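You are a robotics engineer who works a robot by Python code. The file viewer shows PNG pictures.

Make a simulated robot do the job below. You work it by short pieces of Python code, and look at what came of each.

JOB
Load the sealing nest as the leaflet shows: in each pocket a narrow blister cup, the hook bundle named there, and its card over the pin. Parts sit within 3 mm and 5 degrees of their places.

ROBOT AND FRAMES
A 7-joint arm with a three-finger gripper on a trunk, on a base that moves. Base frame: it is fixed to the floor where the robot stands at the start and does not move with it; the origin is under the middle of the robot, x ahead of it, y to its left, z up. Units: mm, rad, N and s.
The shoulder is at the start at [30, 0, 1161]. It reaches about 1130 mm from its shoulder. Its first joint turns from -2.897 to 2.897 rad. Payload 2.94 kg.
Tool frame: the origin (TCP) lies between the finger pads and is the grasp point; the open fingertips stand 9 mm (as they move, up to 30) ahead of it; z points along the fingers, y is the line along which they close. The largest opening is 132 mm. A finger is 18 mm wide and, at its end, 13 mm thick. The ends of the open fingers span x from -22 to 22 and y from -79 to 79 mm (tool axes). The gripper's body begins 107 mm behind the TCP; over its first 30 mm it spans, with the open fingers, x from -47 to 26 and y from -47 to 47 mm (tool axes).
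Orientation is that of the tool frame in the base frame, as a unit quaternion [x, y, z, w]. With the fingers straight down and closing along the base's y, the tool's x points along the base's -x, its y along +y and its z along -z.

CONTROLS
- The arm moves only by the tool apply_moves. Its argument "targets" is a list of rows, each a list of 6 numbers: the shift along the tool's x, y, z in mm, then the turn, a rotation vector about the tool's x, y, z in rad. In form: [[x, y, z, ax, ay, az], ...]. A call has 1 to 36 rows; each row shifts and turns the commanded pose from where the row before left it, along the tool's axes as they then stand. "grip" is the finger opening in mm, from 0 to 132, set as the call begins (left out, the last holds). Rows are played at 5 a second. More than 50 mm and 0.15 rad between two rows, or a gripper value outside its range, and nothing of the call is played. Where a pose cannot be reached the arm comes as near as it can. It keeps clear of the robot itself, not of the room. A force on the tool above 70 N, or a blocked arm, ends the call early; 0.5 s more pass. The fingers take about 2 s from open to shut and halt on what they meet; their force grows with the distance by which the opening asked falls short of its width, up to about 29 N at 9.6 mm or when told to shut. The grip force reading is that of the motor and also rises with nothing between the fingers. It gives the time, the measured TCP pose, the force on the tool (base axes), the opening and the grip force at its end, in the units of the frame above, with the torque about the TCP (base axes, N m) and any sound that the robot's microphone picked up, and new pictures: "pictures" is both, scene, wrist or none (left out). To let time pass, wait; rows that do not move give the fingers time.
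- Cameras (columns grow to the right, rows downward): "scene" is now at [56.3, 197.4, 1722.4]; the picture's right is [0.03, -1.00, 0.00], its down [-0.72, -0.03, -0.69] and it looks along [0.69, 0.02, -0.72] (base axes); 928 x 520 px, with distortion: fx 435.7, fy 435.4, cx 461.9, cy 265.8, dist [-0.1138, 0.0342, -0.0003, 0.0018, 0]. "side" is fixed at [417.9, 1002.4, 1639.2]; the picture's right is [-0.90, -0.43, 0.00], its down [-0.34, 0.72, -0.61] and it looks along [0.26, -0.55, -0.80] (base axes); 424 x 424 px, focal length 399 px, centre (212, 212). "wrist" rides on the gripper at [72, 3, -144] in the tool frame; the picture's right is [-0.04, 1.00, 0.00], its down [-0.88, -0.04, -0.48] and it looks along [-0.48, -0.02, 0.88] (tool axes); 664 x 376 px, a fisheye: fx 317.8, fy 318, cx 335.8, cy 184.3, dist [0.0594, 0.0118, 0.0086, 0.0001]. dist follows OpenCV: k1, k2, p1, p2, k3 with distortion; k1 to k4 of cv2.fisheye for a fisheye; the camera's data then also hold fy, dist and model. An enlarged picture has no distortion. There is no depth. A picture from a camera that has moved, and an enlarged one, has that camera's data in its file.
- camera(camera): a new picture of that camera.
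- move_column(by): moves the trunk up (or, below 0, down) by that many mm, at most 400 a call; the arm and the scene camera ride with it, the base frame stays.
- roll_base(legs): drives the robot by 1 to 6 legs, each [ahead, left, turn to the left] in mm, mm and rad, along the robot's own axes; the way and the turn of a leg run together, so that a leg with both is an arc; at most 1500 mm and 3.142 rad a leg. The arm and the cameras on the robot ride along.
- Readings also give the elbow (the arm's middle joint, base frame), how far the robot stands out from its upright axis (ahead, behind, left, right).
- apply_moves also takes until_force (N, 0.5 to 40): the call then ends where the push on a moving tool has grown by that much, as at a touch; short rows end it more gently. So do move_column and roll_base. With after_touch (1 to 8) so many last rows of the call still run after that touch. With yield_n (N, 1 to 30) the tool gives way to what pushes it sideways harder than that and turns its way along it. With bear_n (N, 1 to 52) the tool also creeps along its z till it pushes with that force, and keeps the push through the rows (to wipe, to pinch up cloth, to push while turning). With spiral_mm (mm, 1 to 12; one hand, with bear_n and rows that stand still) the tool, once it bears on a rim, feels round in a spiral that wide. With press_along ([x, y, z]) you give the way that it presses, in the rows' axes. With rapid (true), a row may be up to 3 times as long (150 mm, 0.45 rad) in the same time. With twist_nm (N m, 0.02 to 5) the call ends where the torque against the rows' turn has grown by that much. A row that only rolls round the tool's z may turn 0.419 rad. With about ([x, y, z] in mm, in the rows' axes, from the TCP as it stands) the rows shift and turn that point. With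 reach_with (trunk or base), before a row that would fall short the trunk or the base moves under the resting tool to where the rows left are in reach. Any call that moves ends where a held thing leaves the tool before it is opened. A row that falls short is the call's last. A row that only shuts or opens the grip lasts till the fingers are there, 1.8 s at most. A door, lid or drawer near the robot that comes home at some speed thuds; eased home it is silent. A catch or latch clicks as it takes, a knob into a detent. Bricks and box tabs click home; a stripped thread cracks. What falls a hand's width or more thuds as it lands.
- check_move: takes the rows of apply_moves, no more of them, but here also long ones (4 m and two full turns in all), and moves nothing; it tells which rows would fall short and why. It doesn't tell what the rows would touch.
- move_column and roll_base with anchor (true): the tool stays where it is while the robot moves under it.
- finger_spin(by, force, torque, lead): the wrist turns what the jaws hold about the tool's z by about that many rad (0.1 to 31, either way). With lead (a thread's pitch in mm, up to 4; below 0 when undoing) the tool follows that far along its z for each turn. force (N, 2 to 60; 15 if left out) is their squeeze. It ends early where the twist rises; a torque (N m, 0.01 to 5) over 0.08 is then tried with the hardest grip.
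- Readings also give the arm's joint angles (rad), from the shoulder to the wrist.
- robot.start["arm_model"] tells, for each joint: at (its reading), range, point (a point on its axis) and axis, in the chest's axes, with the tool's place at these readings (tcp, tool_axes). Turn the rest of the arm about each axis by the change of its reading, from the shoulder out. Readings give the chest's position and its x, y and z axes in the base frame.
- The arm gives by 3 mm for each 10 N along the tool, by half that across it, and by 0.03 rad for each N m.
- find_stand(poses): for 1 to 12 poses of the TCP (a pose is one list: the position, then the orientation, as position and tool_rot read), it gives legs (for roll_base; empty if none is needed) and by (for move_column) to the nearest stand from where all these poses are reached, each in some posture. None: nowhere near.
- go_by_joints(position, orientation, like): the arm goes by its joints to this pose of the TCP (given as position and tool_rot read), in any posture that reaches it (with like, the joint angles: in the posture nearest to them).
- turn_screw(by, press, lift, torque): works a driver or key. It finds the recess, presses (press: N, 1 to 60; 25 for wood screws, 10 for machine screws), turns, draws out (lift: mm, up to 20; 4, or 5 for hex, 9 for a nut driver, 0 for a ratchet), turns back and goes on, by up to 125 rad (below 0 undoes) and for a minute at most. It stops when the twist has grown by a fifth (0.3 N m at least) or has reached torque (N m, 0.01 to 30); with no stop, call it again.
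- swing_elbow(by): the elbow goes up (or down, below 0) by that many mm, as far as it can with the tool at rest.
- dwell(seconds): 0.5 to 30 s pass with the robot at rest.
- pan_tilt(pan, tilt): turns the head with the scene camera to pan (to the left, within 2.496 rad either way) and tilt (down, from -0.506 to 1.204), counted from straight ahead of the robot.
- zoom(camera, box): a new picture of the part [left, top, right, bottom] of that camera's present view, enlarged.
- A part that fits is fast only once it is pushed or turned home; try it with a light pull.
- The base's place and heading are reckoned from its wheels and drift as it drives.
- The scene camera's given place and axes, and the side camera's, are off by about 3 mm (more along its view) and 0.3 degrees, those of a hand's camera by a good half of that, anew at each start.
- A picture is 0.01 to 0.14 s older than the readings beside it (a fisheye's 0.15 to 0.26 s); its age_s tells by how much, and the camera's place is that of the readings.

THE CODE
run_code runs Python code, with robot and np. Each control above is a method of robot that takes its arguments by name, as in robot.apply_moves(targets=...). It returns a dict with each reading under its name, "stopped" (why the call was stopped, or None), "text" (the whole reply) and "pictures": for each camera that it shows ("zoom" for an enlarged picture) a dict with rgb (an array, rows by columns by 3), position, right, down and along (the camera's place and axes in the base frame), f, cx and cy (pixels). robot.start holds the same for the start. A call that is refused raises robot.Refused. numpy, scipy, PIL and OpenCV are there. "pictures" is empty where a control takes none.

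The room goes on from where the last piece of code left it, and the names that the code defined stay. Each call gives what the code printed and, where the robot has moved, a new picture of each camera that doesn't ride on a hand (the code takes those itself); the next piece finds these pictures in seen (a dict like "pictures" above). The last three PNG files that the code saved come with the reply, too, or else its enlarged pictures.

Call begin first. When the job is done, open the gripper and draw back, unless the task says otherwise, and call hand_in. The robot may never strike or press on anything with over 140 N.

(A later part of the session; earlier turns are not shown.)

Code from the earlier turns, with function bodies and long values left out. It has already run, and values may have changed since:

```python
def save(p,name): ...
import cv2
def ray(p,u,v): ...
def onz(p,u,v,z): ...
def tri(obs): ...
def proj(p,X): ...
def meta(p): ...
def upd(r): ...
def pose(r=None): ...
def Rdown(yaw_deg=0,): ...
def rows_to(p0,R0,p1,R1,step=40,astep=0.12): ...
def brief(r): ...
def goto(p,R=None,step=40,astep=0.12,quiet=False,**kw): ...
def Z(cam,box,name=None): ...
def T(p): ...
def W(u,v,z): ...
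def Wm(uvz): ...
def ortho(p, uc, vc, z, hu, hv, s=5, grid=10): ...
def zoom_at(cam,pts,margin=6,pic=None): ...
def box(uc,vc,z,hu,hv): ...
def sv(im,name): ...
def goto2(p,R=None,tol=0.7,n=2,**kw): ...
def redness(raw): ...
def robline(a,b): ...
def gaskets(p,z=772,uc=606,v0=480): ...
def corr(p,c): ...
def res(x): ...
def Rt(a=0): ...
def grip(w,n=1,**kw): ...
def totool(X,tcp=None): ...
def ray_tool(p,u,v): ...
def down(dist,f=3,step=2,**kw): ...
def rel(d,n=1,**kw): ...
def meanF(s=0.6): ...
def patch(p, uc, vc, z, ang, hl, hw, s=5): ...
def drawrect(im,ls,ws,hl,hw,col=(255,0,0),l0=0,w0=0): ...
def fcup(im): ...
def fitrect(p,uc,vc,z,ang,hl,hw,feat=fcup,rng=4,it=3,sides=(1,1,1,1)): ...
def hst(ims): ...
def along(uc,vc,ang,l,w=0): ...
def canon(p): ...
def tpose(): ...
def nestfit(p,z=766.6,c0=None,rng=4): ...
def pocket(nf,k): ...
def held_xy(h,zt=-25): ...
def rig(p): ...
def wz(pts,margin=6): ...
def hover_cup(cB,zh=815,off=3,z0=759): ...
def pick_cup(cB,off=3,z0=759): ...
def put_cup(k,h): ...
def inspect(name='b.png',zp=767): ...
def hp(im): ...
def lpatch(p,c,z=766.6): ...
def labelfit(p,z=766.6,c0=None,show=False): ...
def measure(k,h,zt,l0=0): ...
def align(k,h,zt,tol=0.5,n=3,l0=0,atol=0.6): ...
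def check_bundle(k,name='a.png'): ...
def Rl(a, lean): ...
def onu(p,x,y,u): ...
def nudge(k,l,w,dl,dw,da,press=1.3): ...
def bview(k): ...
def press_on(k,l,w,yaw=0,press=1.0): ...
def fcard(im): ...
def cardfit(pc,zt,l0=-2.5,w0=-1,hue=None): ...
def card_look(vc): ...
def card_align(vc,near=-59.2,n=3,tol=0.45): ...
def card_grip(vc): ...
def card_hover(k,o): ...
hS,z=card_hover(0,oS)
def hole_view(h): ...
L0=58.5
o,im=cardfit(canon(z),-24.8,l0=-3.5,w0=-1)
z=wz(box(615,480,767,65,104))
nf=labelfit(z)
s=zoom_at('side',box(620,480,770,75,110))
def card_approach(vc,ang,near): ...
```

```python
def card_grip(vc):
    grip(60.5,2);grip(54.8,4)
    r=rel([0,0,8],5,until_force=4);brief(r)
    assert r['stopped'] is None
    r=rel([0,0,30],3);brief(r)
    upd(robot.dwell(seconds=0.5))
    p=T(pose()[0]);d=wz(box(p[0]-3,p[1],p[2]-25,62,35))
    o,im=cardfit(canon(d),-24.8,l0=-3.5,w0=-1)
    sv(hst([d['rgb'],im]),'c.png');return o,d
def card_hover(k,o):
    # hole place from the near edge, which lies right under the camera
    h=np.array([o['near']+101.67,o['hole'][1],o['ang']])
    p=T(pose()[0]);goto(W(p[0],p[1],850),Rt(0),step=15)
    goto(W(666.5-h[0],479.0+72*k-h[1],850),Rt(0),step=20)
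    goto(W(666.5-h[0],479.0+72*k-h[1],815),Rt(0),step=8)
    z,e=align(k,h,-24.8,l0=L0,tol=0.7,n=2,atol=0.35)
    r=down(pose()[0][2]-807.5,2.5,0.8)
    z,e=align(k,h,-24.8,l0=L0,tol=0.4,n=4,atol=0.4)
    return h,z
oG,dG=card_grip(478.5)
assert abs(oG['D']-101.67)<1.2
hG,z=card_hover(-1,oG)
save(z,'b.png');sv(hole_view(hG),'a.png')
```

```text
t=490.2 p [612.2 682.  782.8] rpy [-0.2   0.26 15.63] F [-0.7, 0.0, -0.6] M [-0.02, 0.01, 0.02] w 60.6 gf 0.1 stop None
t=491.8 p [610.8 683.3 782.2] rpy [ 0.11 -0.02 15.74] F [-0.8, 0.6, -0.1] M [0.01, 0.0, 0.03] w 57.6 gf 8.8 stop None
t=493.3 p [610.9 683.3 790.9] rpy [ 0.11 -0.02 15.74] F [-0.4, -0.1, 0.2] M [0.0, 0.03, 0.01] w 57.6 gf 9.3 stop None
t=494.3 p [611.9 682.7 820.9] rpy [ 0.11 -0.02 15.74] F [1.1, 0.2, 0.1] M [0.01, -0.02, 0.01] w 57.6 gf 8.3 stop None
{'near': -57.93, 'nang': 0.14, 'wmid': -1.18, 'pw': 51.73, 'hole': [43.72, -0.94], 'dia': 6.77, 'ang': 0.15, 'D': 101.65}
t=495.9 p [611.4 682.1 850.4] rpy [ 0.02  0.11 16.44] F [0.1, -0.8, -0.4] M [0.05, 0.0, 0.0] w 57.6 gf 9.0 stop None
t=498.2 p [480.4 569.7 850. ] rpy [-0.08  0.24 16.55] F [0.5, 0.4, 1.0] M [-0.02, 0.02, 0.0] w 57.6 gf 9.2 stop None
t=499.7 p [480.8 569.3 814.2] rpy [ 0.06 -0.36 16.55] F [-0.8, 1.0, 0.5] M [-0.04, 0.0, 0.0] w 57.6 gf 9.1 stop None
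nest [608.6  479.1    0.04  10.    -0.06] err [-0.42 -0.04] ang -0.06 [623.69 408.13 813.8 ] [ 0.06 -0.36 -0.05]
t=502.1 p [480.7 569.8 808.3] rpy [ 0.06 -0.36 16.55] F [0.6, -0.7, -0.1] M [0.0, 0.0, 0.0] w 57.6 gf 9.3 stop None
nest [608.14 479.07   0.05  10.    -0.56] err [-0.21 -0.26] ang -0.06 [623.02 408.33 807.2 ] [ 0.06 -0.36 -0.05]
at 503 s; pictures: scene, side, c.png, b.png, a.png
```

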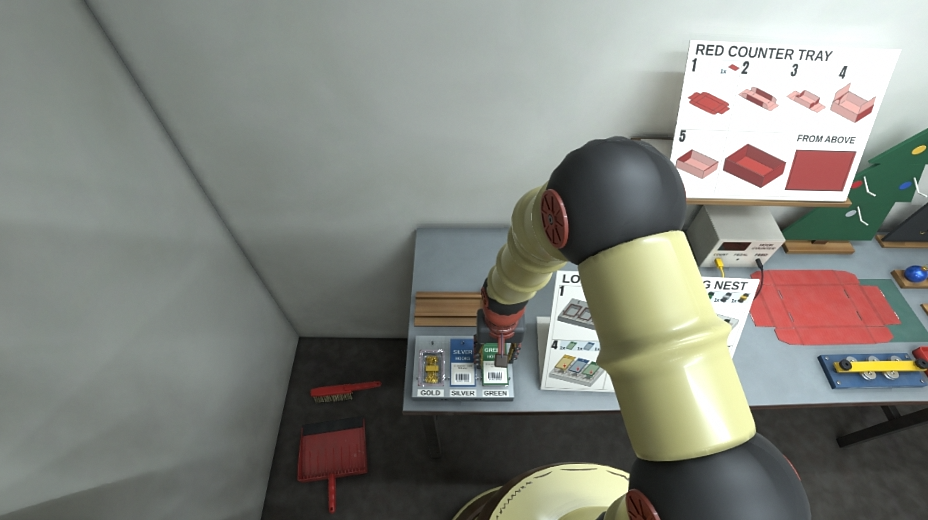

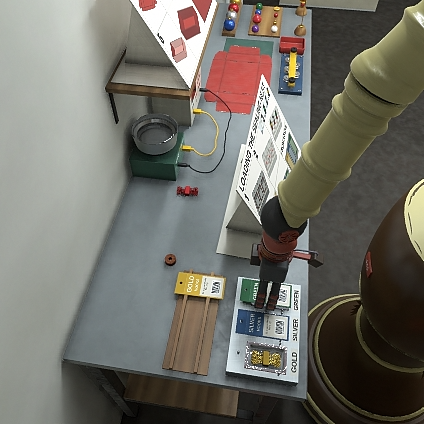

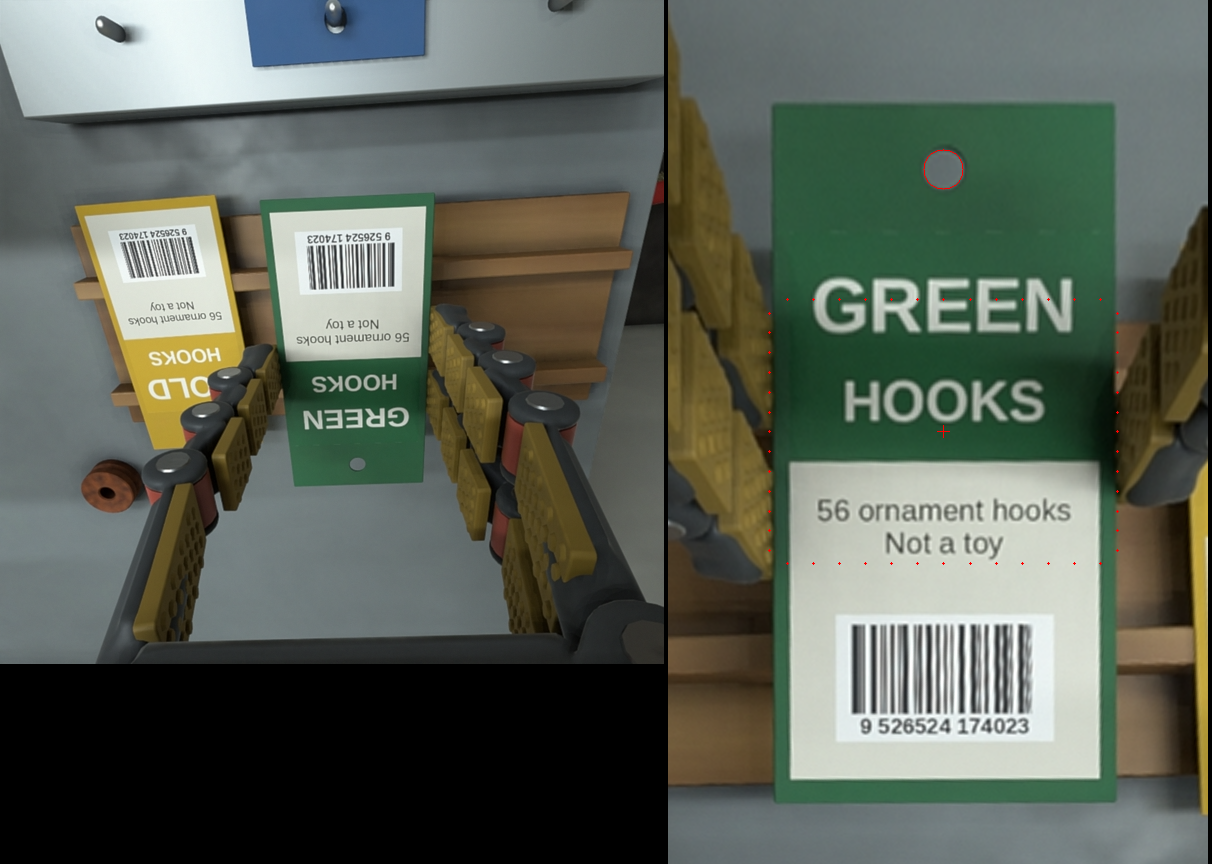

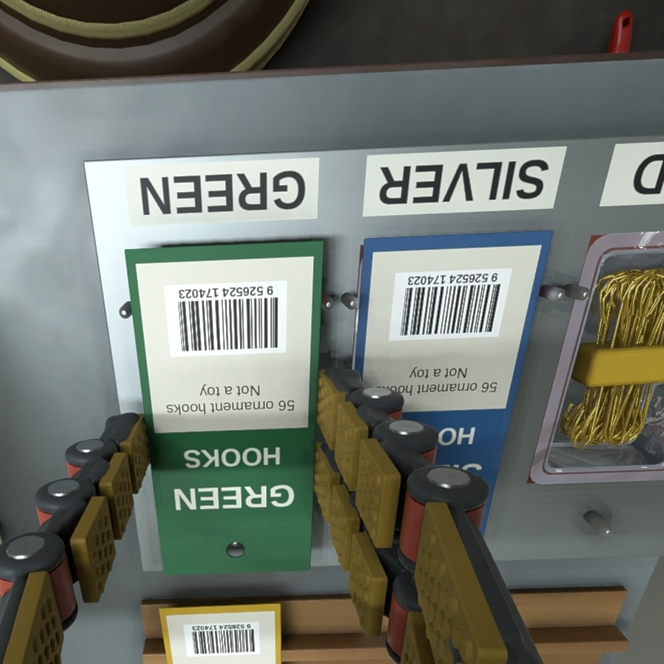

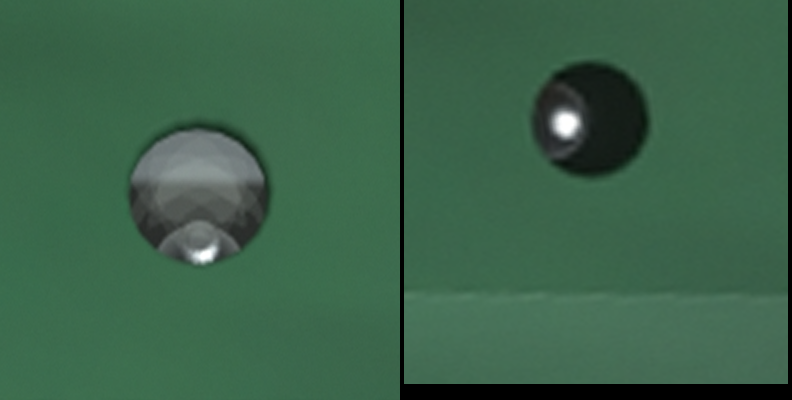

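```python
r=down(pose()[0][2]-799.2,2.5,0.5);print(meanF())
z,nf,e,ea=measure(-1,hG,-24.8,L0)
o,im=cardfit(canon(z),-24.8,l0=-3.5,w0=-1)
sv(hst([z['rgb'],im]),'b.png')
sv(hole_view(hG),'a.png')
```

```text
t=506.0 p [478.8 569.1 801. ] rpy [ 0.06 -0.36 16.55] F [0.3, 0.2, -0.4] M [0.0, -0.01, -0.02] w 57.6 gf 8.3 stop None
[ 0.6  0.7 -1.2]
nest [606.9  478.83   0.04  10.     0.63] err [ 0.04 -0.74] ang -0.06 [621.53 408.57 801.1 ] [ 0.06 -0.36 -0.05]
{'near': -57.93, 'nang': 0.09, 'wmid': -1.17, 'pw': 51.75, 'hole': [44.21, -1.04], 'dia': 7.7, 'ang': 0.08, 'D': 102.14}
at 507 s; pictures: scene, side, b.png, a.png
```

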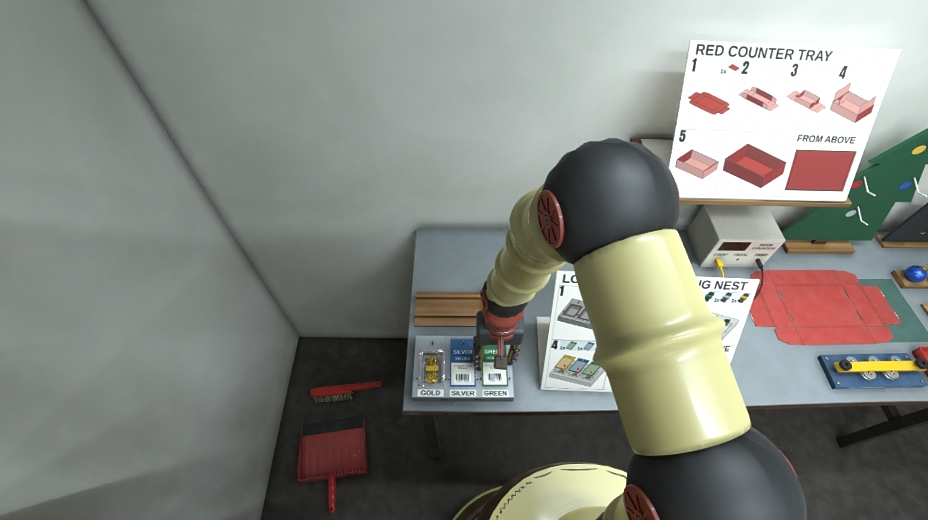

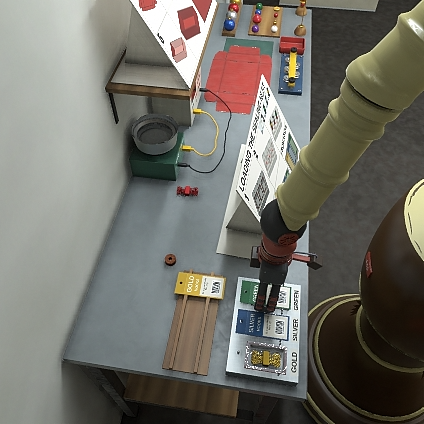

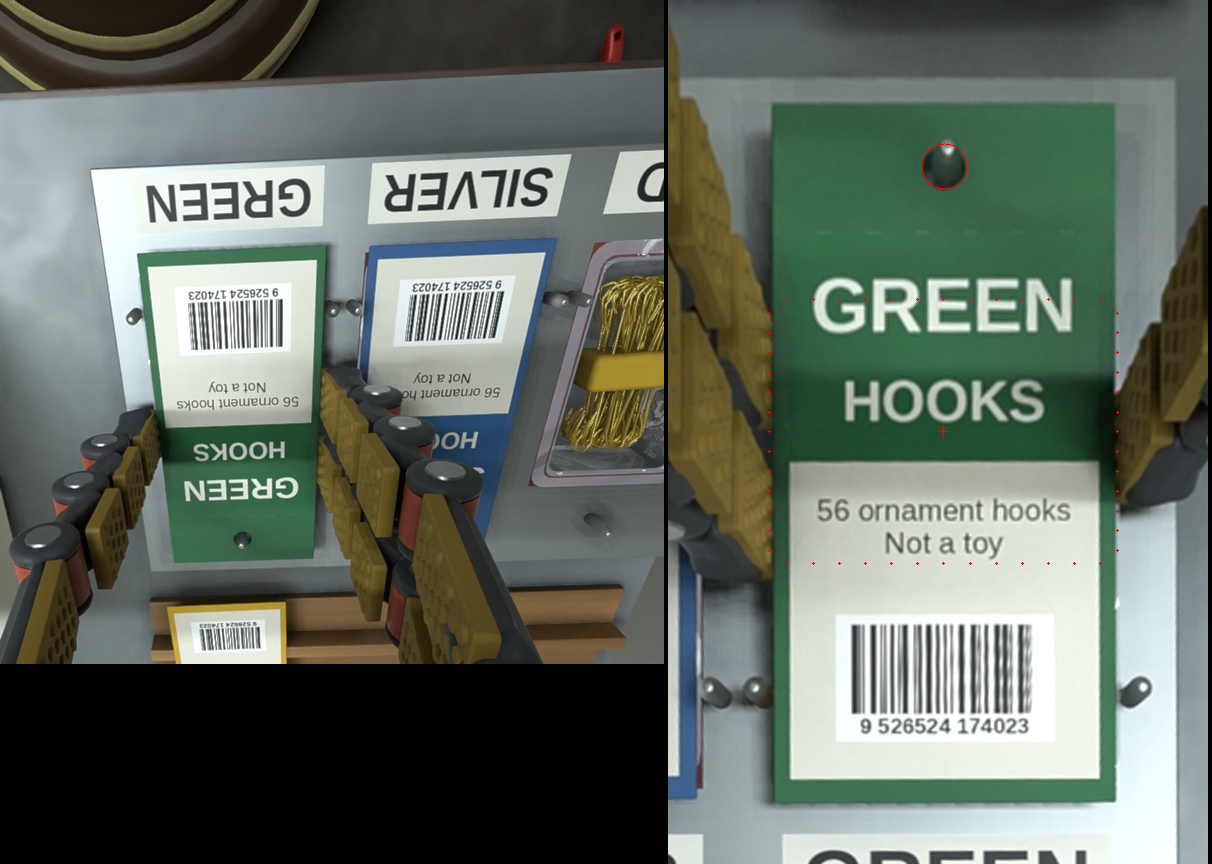

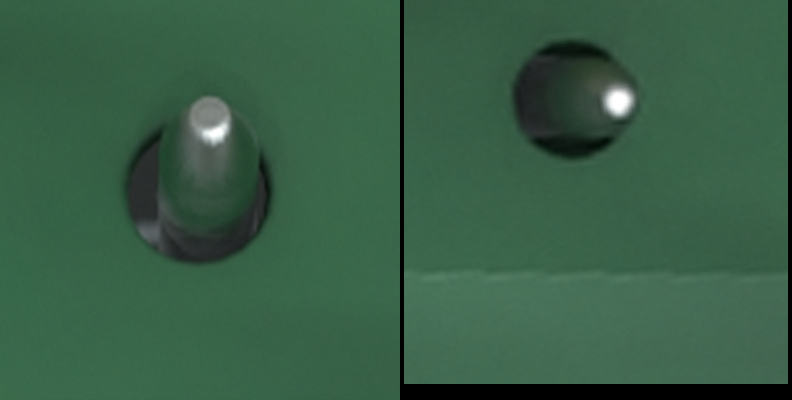

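```python
rel([0,-0.6,-0.4],2)
z,nf,e,ea=measure(-1,hG,-24.8,L0)
assert np.abs(e).max()<1.0
grip(60.8,4)
rel([0,0,10],5);rel([0,0,40],3)
goto(W(680,470,870),Rt(0))
goto(W(690,480,870),Rt(0),grip=100)
upd(robot.dwell(seconds=0.5))
z=wz(box(615,480,767,65,104));nf=labelfit(z);print(nf)
sv(patch(z,nf[0]+5,nf[1],768,nf[2],78,115,5)[0],'a.png')
```

```text
nest [608.26 478.97   0.05  10.     0.23] err [ 0.17 -0.54] ang -0.06 [622.76 408.51 799.8 ] [ 0.06 -0.36 -0.05]
t=509.1 p [481.3 570.  799. ] rpy [-0.03 -0.23 16.55] F [-0.1, -0.3, -0.1] M [0.0, 0.02, 0.03] w 60.4 gf 0.2 stop None
t=512.5 p [517.9 646.5 871.2] rpy [ 0.02  0.11 16.55] F [-0.2, -0.2, -0.1] M [0.0, 0.0, 0.04] w 60.4 gf 0.0 stop None
t=513.8 p [524.8 657.2 870.3] rpy [ 0.02  0.11 16.55] F [1.0, 0.5, -0.5] M [-0.01, 0.06, 0.01] w 100.5 gf 0.0 stop None
None
Traceback (most recent call last):
  File "code86", line 11, in <module>
    sv(patch(z,nf[0]+5,nf[1],768,nf[2],78,115,5)[0],'a.png')
               ~~^^^
TypeError: 'NoneType' object is not subscriptable
at 514 s; pictures: scene, side, 809_zoom.png, 817_zoom.png
```

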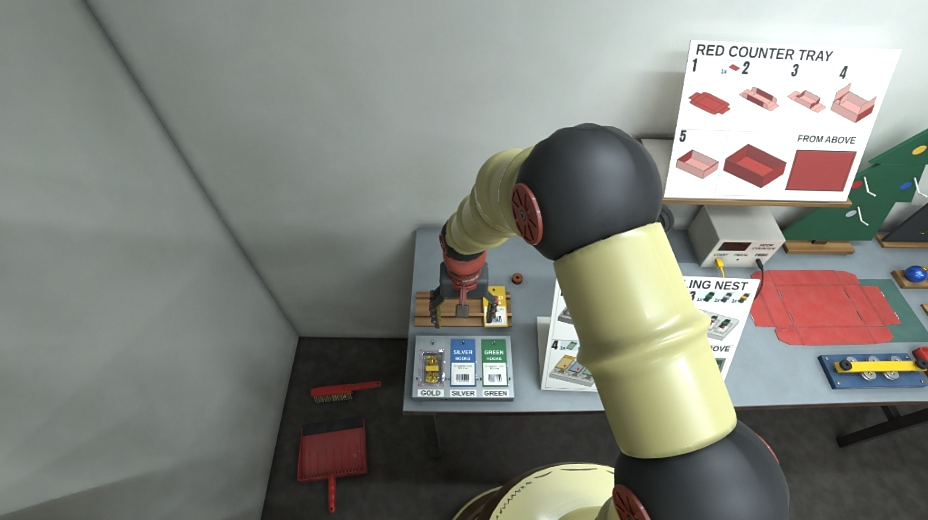

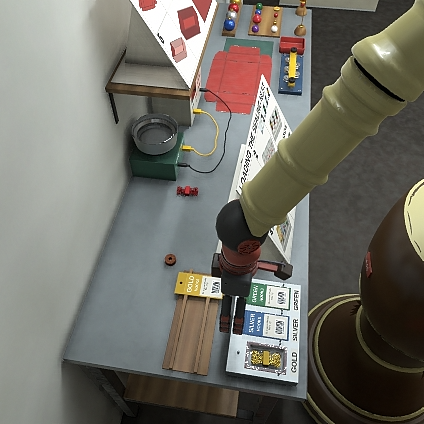

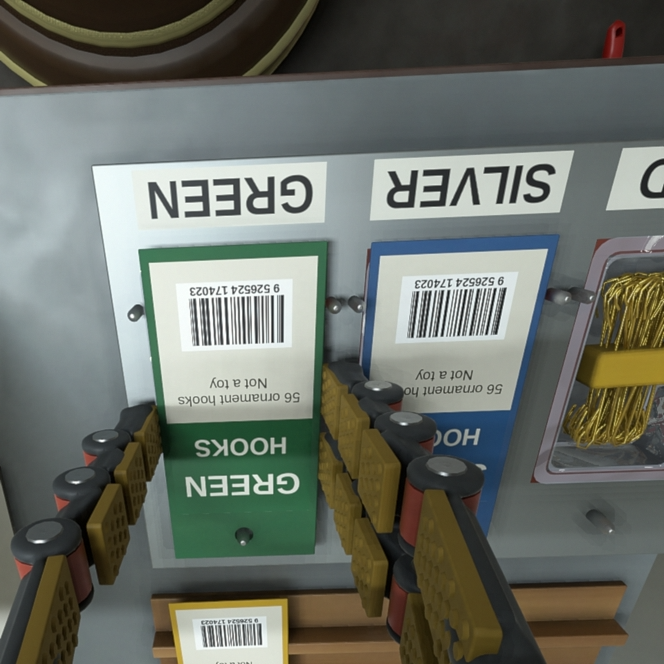

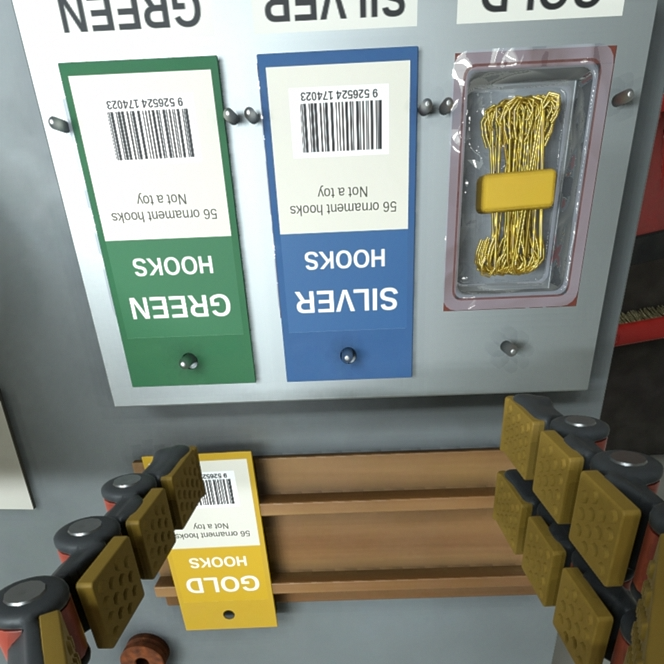

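```python
grip(66)
r=card_approach(398.7,0.9,-59.6)
```

```text
t=515.4 p [524.7 657.  870.6] rpy [-0.05 -0.34 16.68] F [-0.2, -0.2, -0.1] M [0.01, -0.01, 0.0] w 66.1 gf 0.0 stop None
t=516.7 p [633.7 607.8 828.7] rpy [ 0.04  0.23 17.61] F [-0.1, 0.3, 0.3] M [-0.05, -0.01, -0.01] w 66.1 gf 0.1 stop None
t=517.9 p [636.1 605.  798.8] rpy [ 0.02  0.11 17.72] F [0.1, -0.2, 0.0] M [0.0, -0.04, -0.04] w 66.1 gf 0.2 stop None
{'near': -59.27, 'nang': 0.09, 'wmid': 0.81, 'pw': 51.21, 'hole': [41.9, 0.79], 'dia': 6.87, 'ang': -0.01, 'D': 101.17}
   need 0.33 1.8 -0.01 [782.31 397.99 798.8 ] [0.02 0.11 1.12]
{'near': -59.16, 'nang': 0.09, 'wmid': -0.76, 'pw': 51.21, 'hole': [42.01, -0.77], 'dia': 6.85, 'ang': -0.0, 'D': 101.17}
   need 0.44 0.23 -0.0 [782.25 400.62 798.2 ] [0.02 0.11 1.12]
t=521.1 p [636.4 606.4 791.7] rpy [ 0.02  0.11 17.72] F [0.0, 0.1, 0.1] M [-0.02, 0.0, 0.01] w 66.1 gf 0.0 stop None
{'near': -59.68, 'nang': 0.1, 'wmid': -0.18, 'pw': 51.07, 'hole': [41.37, -0.19], 'dia': 6.65, 'ang': -0.01, 'D': 101.05}
   need -0.08 0.82 -0.01 [783.12 399.31 791.9 ] [0.02 0.11 1.12]
{'near': -59.7, 'nang': 0.09, 'wmid': -1.18, 'pw': 51.13, 'hole': [41.41, -1.19], 'dia': 6.7, 'ang': -0.0, 'D': 101.11}
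   need -0.1 -0.19 -0.0 [782.41 399.73 792.1 ] [0.02 0.11 1.12]
t=525.5 p [635.  607.3 783.1] rpy [ 0.02  0.11 17.72] F [0.6, -0.4, 0.0] M [0.0, 0.01, -0.03] w 66.1 gf 0.1 stop None
[ 0.3  0.6 -0.5]
{'near': -59.35, 'nang': 0.08, 'wmid': -1.26, 'pw': 51.06, 'hole': [41.58, -1.27], 'dia': 6.78, 'ang': -0.01, 'D': 100.92}
(array([782.13, 400.55, 783.3 ]), array([0.02, 0.11, 1.12]))
at 527 s; pictures: scene, side, a.png
```

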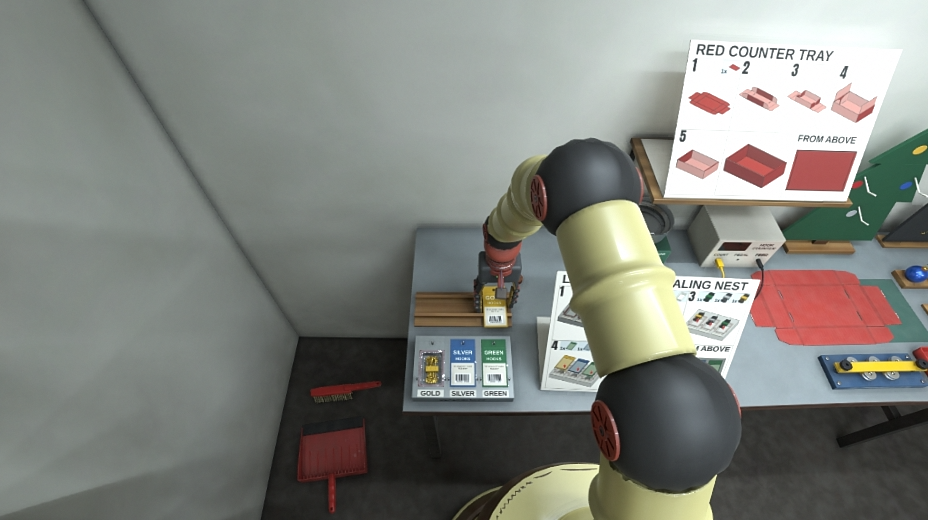

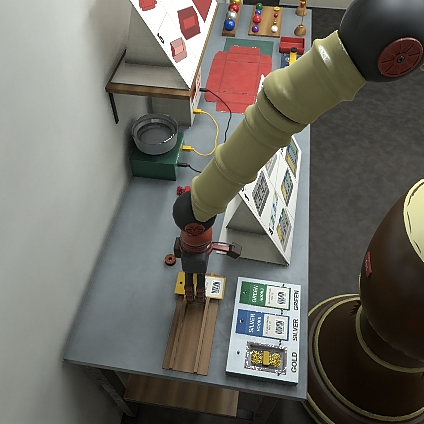

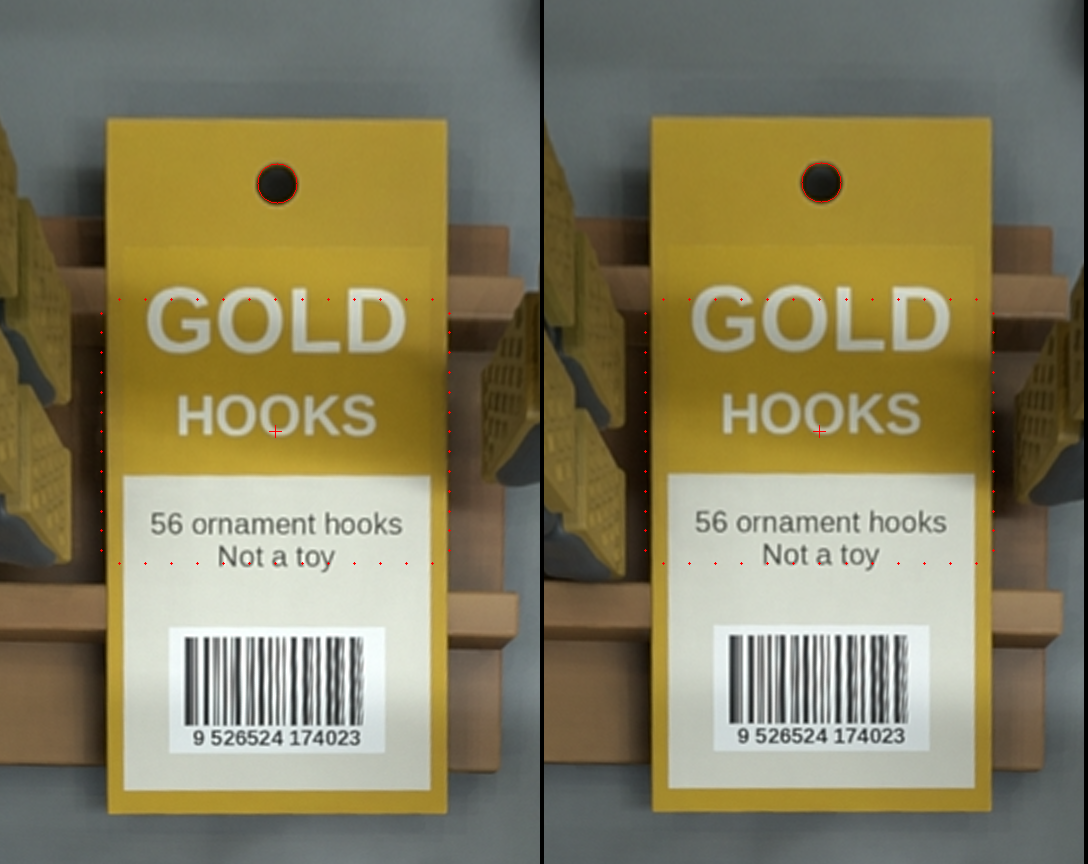

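```python
down(0.7,2.5,0.4)
oY,dY=card_grip(398.7)
assert abs(oY['D']-101.6)<1.2
hY,z=card_hover(1,oY)
save(z,'b.png');sv(hole_view(hY),'a.png')
```

```text
t=527.2 p [635.1 607.3 783.3] rpy [ 0.02  0.11 17.72] F [0.1, -0.2, -0.1] M [0.01, -0.03, -0.02] w 66.1 gf 0.0 stop None
t=528.2 p [634.7 607.8 782.6] rpy [-0.17 -0.32 17.72] F [0.4, 0.7, -0.4] M [-0.01, -0.03, 0.0] w 60.5 gf 0.0 stop None
t=529.6 p [635.2 607.5 782.9] rpy [-0.26 -0.19 17.72] F [0.1, 1.5, 1.9] M [0.03, 0.03, -0.01] w 58.0 gf 8.5 stop None
t=530.9 p [636.1 607.1 791. ] rpy [-0.26 -0.19 17.72] F [0.3, -0.8, 0.2] M [0.01, -0.04, -0.02] w 58.0 gf 8.9 stop None
t=532.0 p [635.2 607.2 819.4] rpy [-0.26 -0.19 17.72] F [-0.3, 0.5, -0.1] M [-0.02, 0.02, 0.0] w 58.0 gf 8.4 stop None
{'near': -59.2, 'nang': 0.27, 'wmid': -1.24, 'pw': 51.41, 'hole': [41.98, -0.96], 'dia': 7.2, 'ang': 0.18, 'D': 101.18}
t=533.6 p [636.1 607.  850.8] rpy [ 0.23 -0.03 16.32] F [-0.2, 0.2, -0.6] M [0.02, -0.01, 0.03] w 58.0 gf 8.6 stop None
t=536.3 p [441.  708.5 851.8] rpy [ 0.23 -0.03 16.32] F [-0.6, -0.2, 0.6] M [0.0, 0.03, 0.01] w 58.0 gf 8.4 stop None
t=537.7 p [438.7 707.1 815.8] rpy [ 0.15  0.21 16.91] F [-0.2, 0.7, 0.0] M [-0.02, 0.01, -0.01] w 58.0 gf 8.7 stop None
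nest [607.63 479.53   0.12  12.     0.26] err [1.79 0.36] ang -0.37 [621.8  551.96 816.  ] [0.15 0.21 0.31]
nest [609.86 480.11   0.13  12.    -0.13] err [-0.12  0.75] ang 0.10 [625.96 552.6  814.1 ] [-0.08  0.24 -0.16]
nest [607.71 479.46   0.14  12.    -0.34] err [-0.11 -0.11] ang 0.12 [623.83 552.82 813.8 ] [-0.06  0.36 -0.16]
t=541.8 p [439.7 707.5 807.9] rpy [-0.06  0.36 16.44] F [-0.5, -0.3, -0.7] M [0.02, -0.03, -0.01] w 58.0 gf 7.9 stop None
nest [607.99 478.79   0.13  12.    -0.78] err [ 0.51 -0.37] ang 0.11 [623.5 552.4 807.2] [-0.06  0.36 -0.16]
nest [608.78 479.01   0.13  12.    -0.21] err [-0.3  -0.09] ang 0.11 [625.05 552.35 807.7 ] [-0.08  0.24 -0.16]
at 543 s; pictures: scene, side, c.png, b.png, a.png
```

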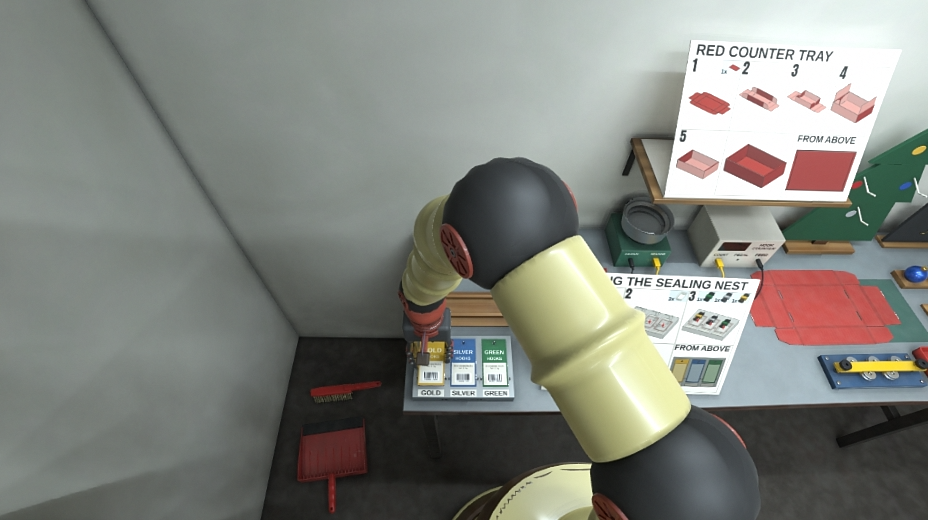

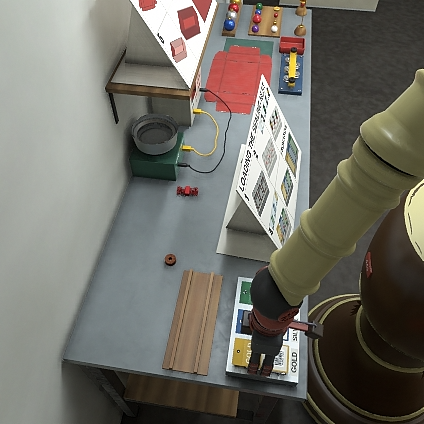

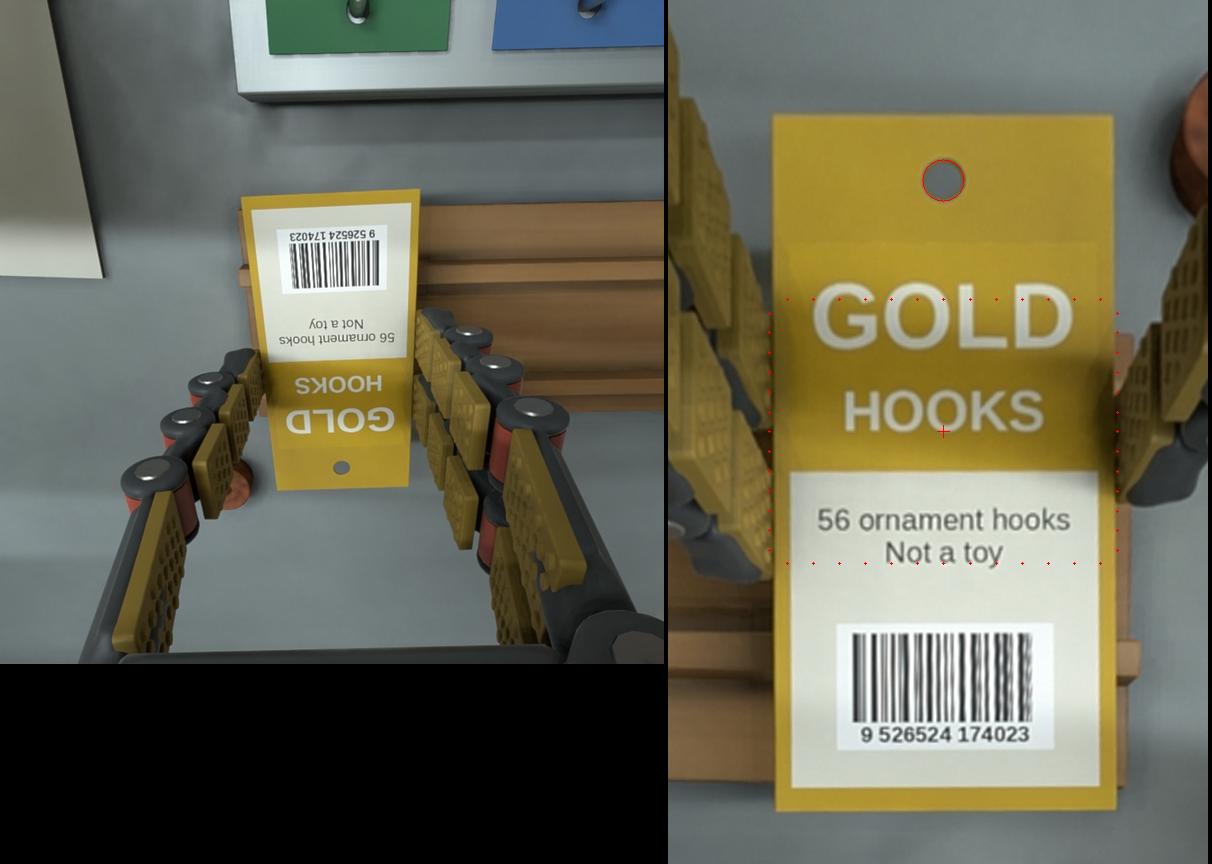

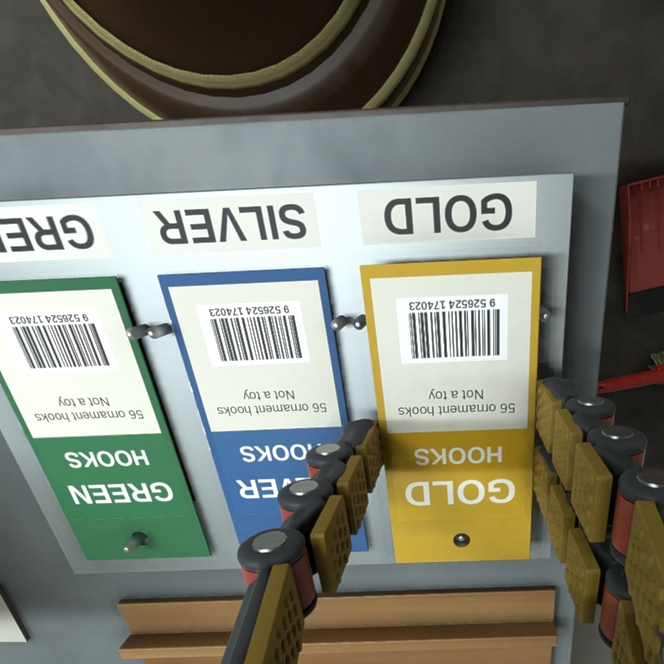

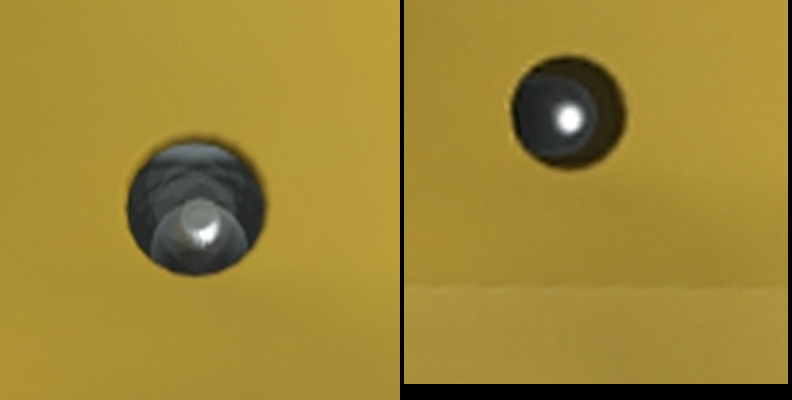

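```python
r=down(6.0,2.5,0.5);print(meanF())
z,nf,e,ea=measure(1,hY,-24.8,L0)
o,im=cardfit(canon(z),-24.8,l0=-3.5,w0=-1)
sv(hst([z['rgb'],im]),'b.png')
sv(hole_view(hY),'a.png')
```

```text
t=545.9 p [440.2 707.4 802.4] rpy [-0.06  0.36 16.44] F [0.9, 0.6, 0.8] M [-0.02, 0.0, -0.03] w 58.0 gf 8.7 stop None
[ 0.1 -0.5  0.1]
nest [607.6  479.07   0.14  12.     0.01] err [-0.43  0.18] ang 0.11 [624.05 552.13 802.4 ] [-0.06  0.36 -0.16]
{'near': -59.29, 'nang': 0.19, 'wmid': -1.23, 'pw': 51.54, 'hole': [42.02, -0.81], 'dia': 7.49, 'ang': 0.28, 'D': 101.31}
at 547 s; pictures: scene, side, b.png, a.png
```

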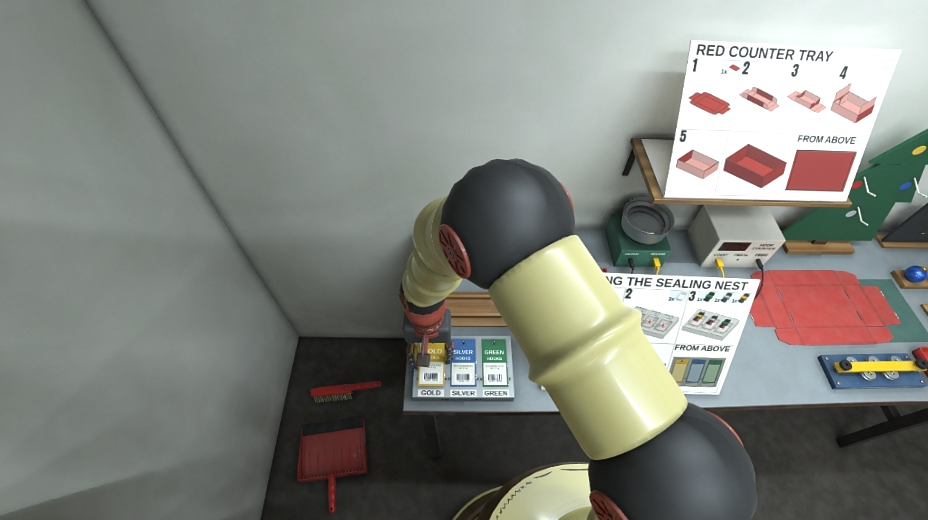

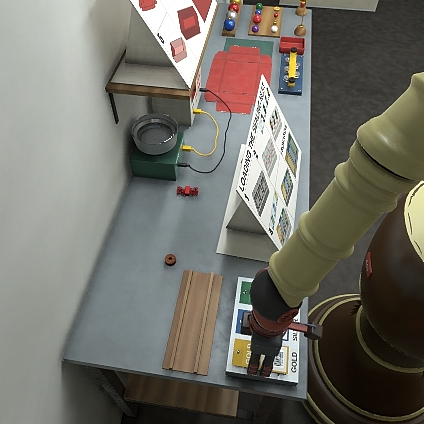

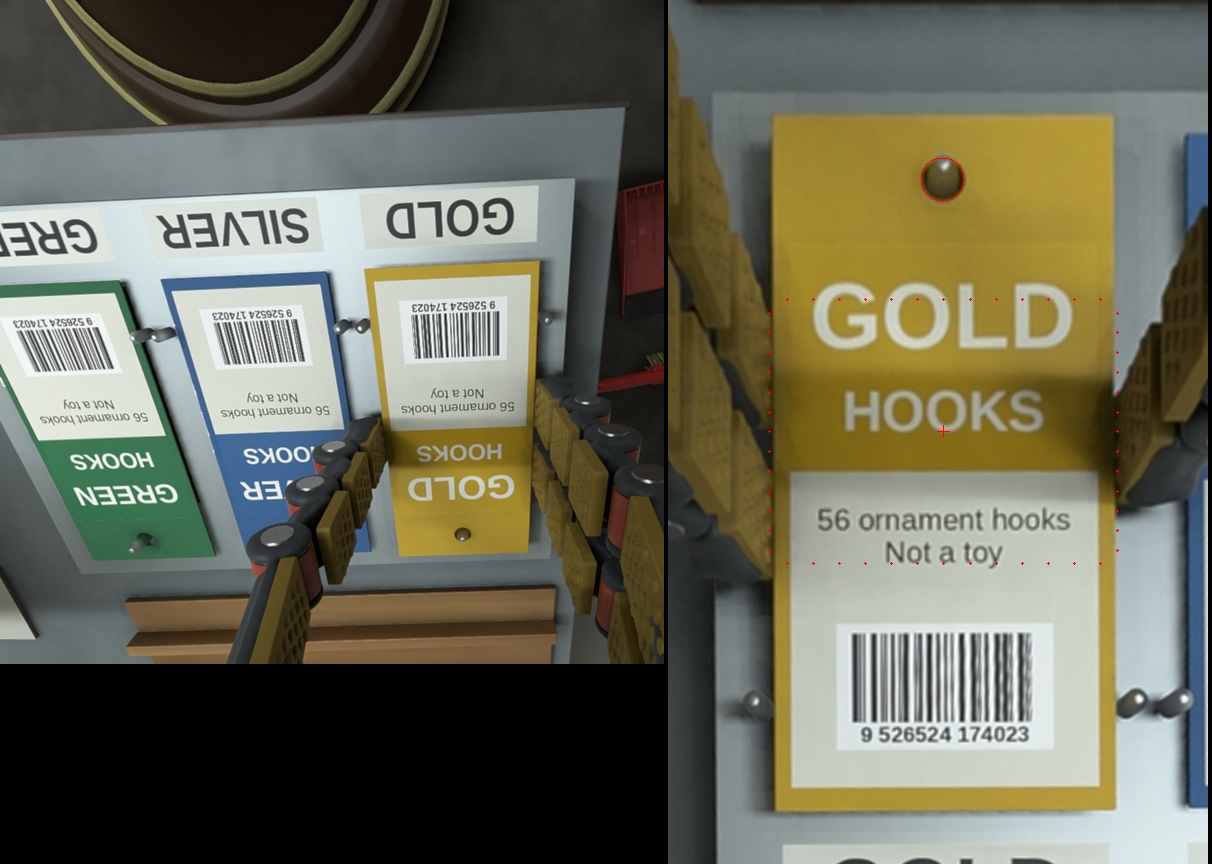

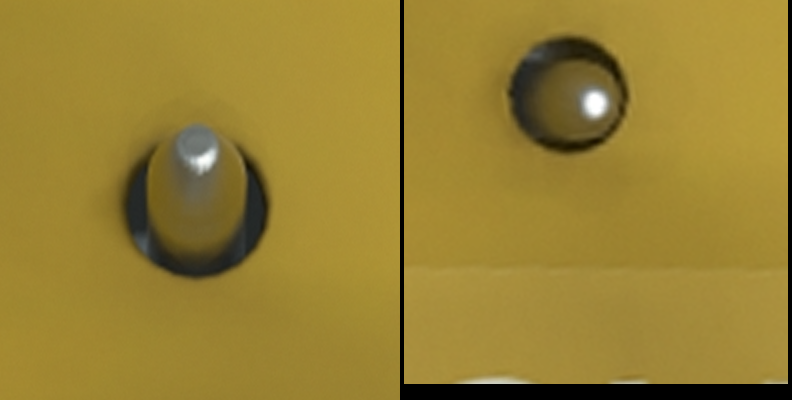

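```python
r=down(1.5,2.5,0.5)
grip(60.8,4)
rel([0,0,10],5);rel([0,0,40],3)
goto(W(660,480,885),Rt(0),grip=132)
upd(robot.dwell(seconds=0.5))
zf1=wz(box(615,480,767,65,104));nf=labelfit(zf1);print(nf)
sv(patch(zf1,nf[0]+5,nf[1],768,nf[2],78,115,5)[0],'a.png')
goto(W(700,480,930),Rt(0))
s=zoom_at('side',box(620,480,770,75,110));save(s,'b.png')
```

```text
t=548.0 p [439.6 706.6 800. ] rpy [-0.06  0.36 16.44] F [0.2, 0.3, -0.3] M [-0.03, -0.02, -0.02] w 58.0 gf 8.3 stop None
t=549.0 p [440.4 708.  801. ] rpy [-0.06  0.36 16.44] F [0.4, 0.0, -0.2] M [-0.03, 0.01, -0.03] w 60.4 gf 0.1 stop None
t=552.9 p [496.2 645.5 885. ] rpy [-0.03 -0.23 16.55] F [0.3, -0.3, -0.2] M [0.01, -0.01, 0.04] w 131.4 gf 0.0 stop None
[608.91 477.9    0.2   15.    -0.09]
t=554.4 p [530.8 660.6 929.8] rpy [-0.13 -0.1  16.55] F [0.8, -0.9, 0.0] M [0.0, -0.02, 0.01] w 131.4 gf 0.0 stop None
at 554 s; pictures: scene, side, a.png, b.png
```

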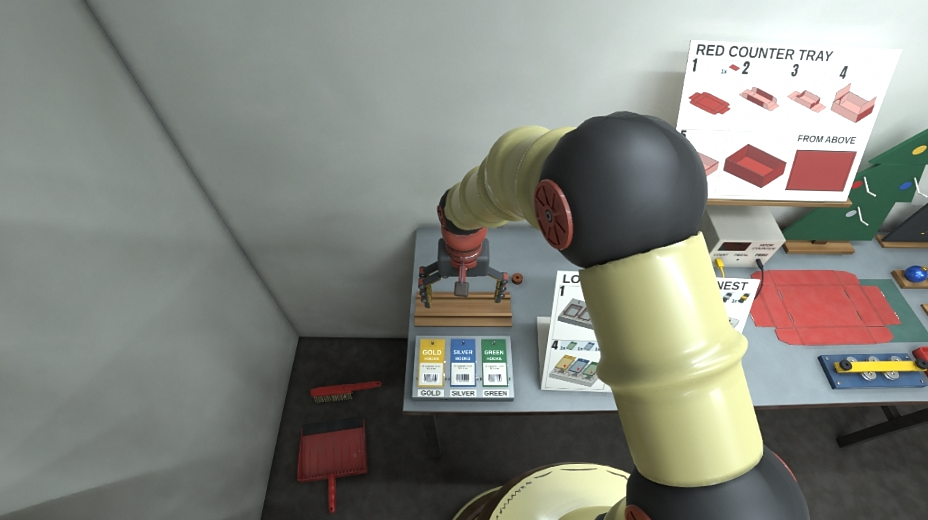

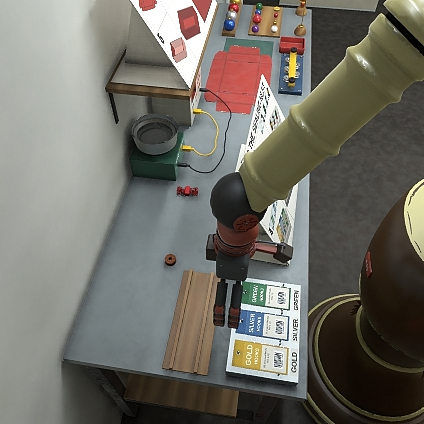

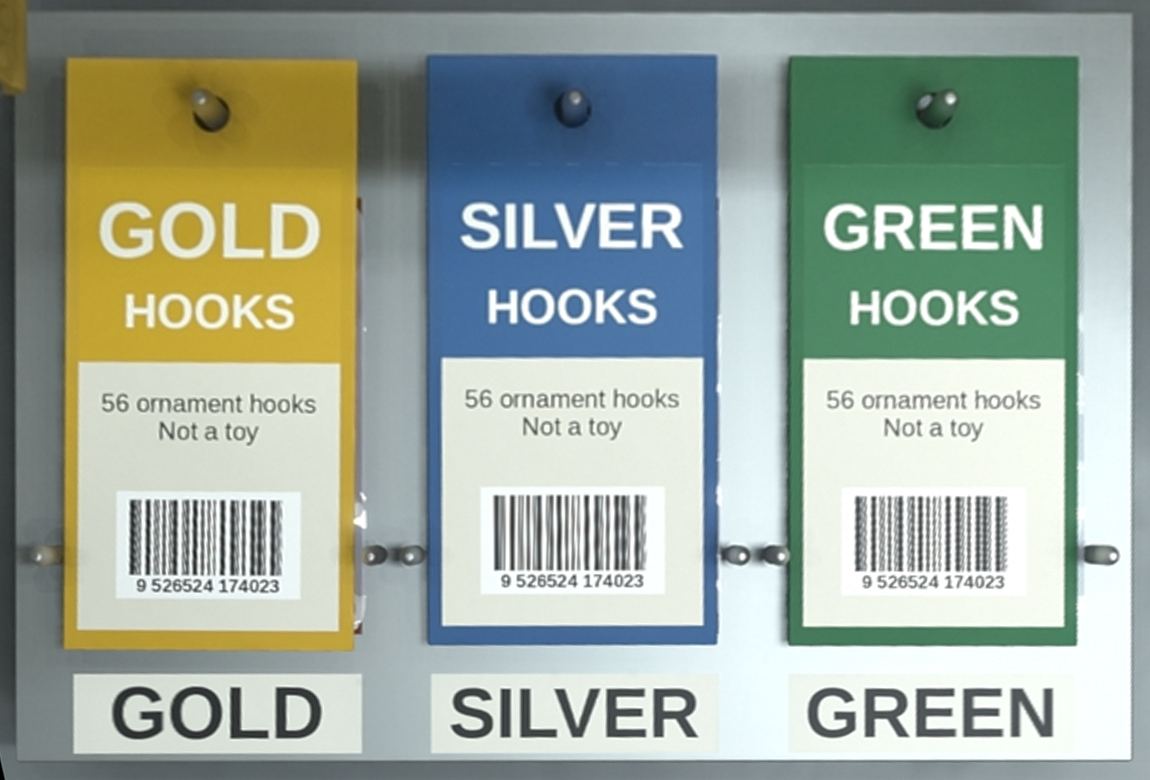

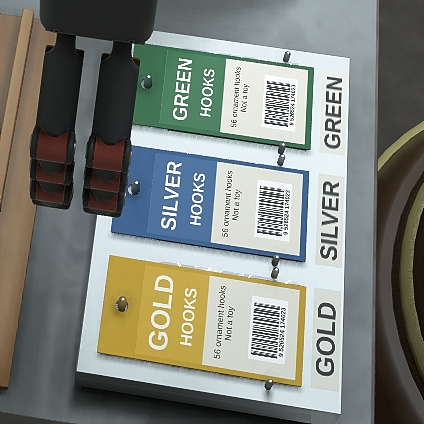

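```python
def stereo():
    V=[]
    for u in (690,560):
        goto(W(u,515,850),Rt(0));upd(robot.dwell(seconds=0.5))
        V.append(wz(box(615,500,767,62,90)))
    P=[patch(p,615,500,768,0,70,100,6) for p in V]
    H=[hp(p[0]) for p in P];ls,ws=P[0][1],P[0][2]
    cu=[T(p['position']) for p in V];base=(cu[0][0]-cu[1][0])/(cu[0][2]-768)
    for name,v0 in (('gold',551),('silver',479)):
        out=[]
        for u in (548,580,590,610,630,645):
            row=[]
            for dv in (14,-14):
                i=int((ls[0]-(u-0))*6);j=int((ws[0]-(v0+dv-500))*6) if True else 0
                i=int((ls[0]-(u-615))*6)
                if i+50>H[0].shape[0]: i=H[0].shape[0]-50
                t=H[0][i-24:i+24,j-36:j+36];s_=H[1][i-48:i+48,j-56:j+56]
                m=cv2.matchTemplate(s_,t,cv2.TM_CCOEFF_NORMED);y,x=np.unravel_index(m.argmax(),m.shape);y=min(max(y,1),m.shape[0]-2)
                sy=0.5*(m[y-1,x]-m[y+1,x])/(m[y-1,x]-2*m[y,x]+m[y+1,x])
                row.append('%5.1f(%.2f)'%(-(y+sy-24)/6/base,m.max()))
            print(name,u,row)
    sv(hst([p[0][::2,::2] for p in P]),'a.png');return V
V=stereo()
sv(hst([V[0]['rgb'],V[1]['rgb']]),'b.png')
```

```text
t=555.5 p [514.8 691.6 850.8] rpy [ 0.    0.   16.55] F [0.1, 0.2, -0.3] M [0.0, 0.0, 0.03] w 131.4 gf 0.0 stop None
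t=557.3 p [392.3 651.8 849.6] rpy [-0.15 -0.21 16.44] F [0.7, -0.1, 0.0] M [-0.01, 0.01, -0.01] w 131.4 gf 0.0 stop None
gold 548 ['  3.7(0.55)', '  5.7(0.50)']
gold 580 ['  3.9(0.98)', '  6.3(0.96)']
gold 590 ['  4.7(0.98)', '  4.4(0.96)']
gold 610 ['  4.7(0.98)', '  4.4(0.98)']
gold 630 ['  4.7(0.99)', '  4.4(1.00)']
gold 645 ['  4.7(1.00)', '  4.4(1.00)']
silver 548 ['  0.9(0.60)', '  0.9(0.87)']
silver 580 ['  4.1(0.97)', '  3.8(0.97)']
silver 590 ['  4.0(0.98)', '  3.7(0.98)']
silver 610 ['  4.0(0.98)', '  3.8(0.99)']
silver 630 ['  4.0(0.99)', '  3.8(1.00)']
silver 645 ['  4.0(0.99)', '  3.8(0.99)']
at 558 s; pictures: scene, side, a.png, b.png
```

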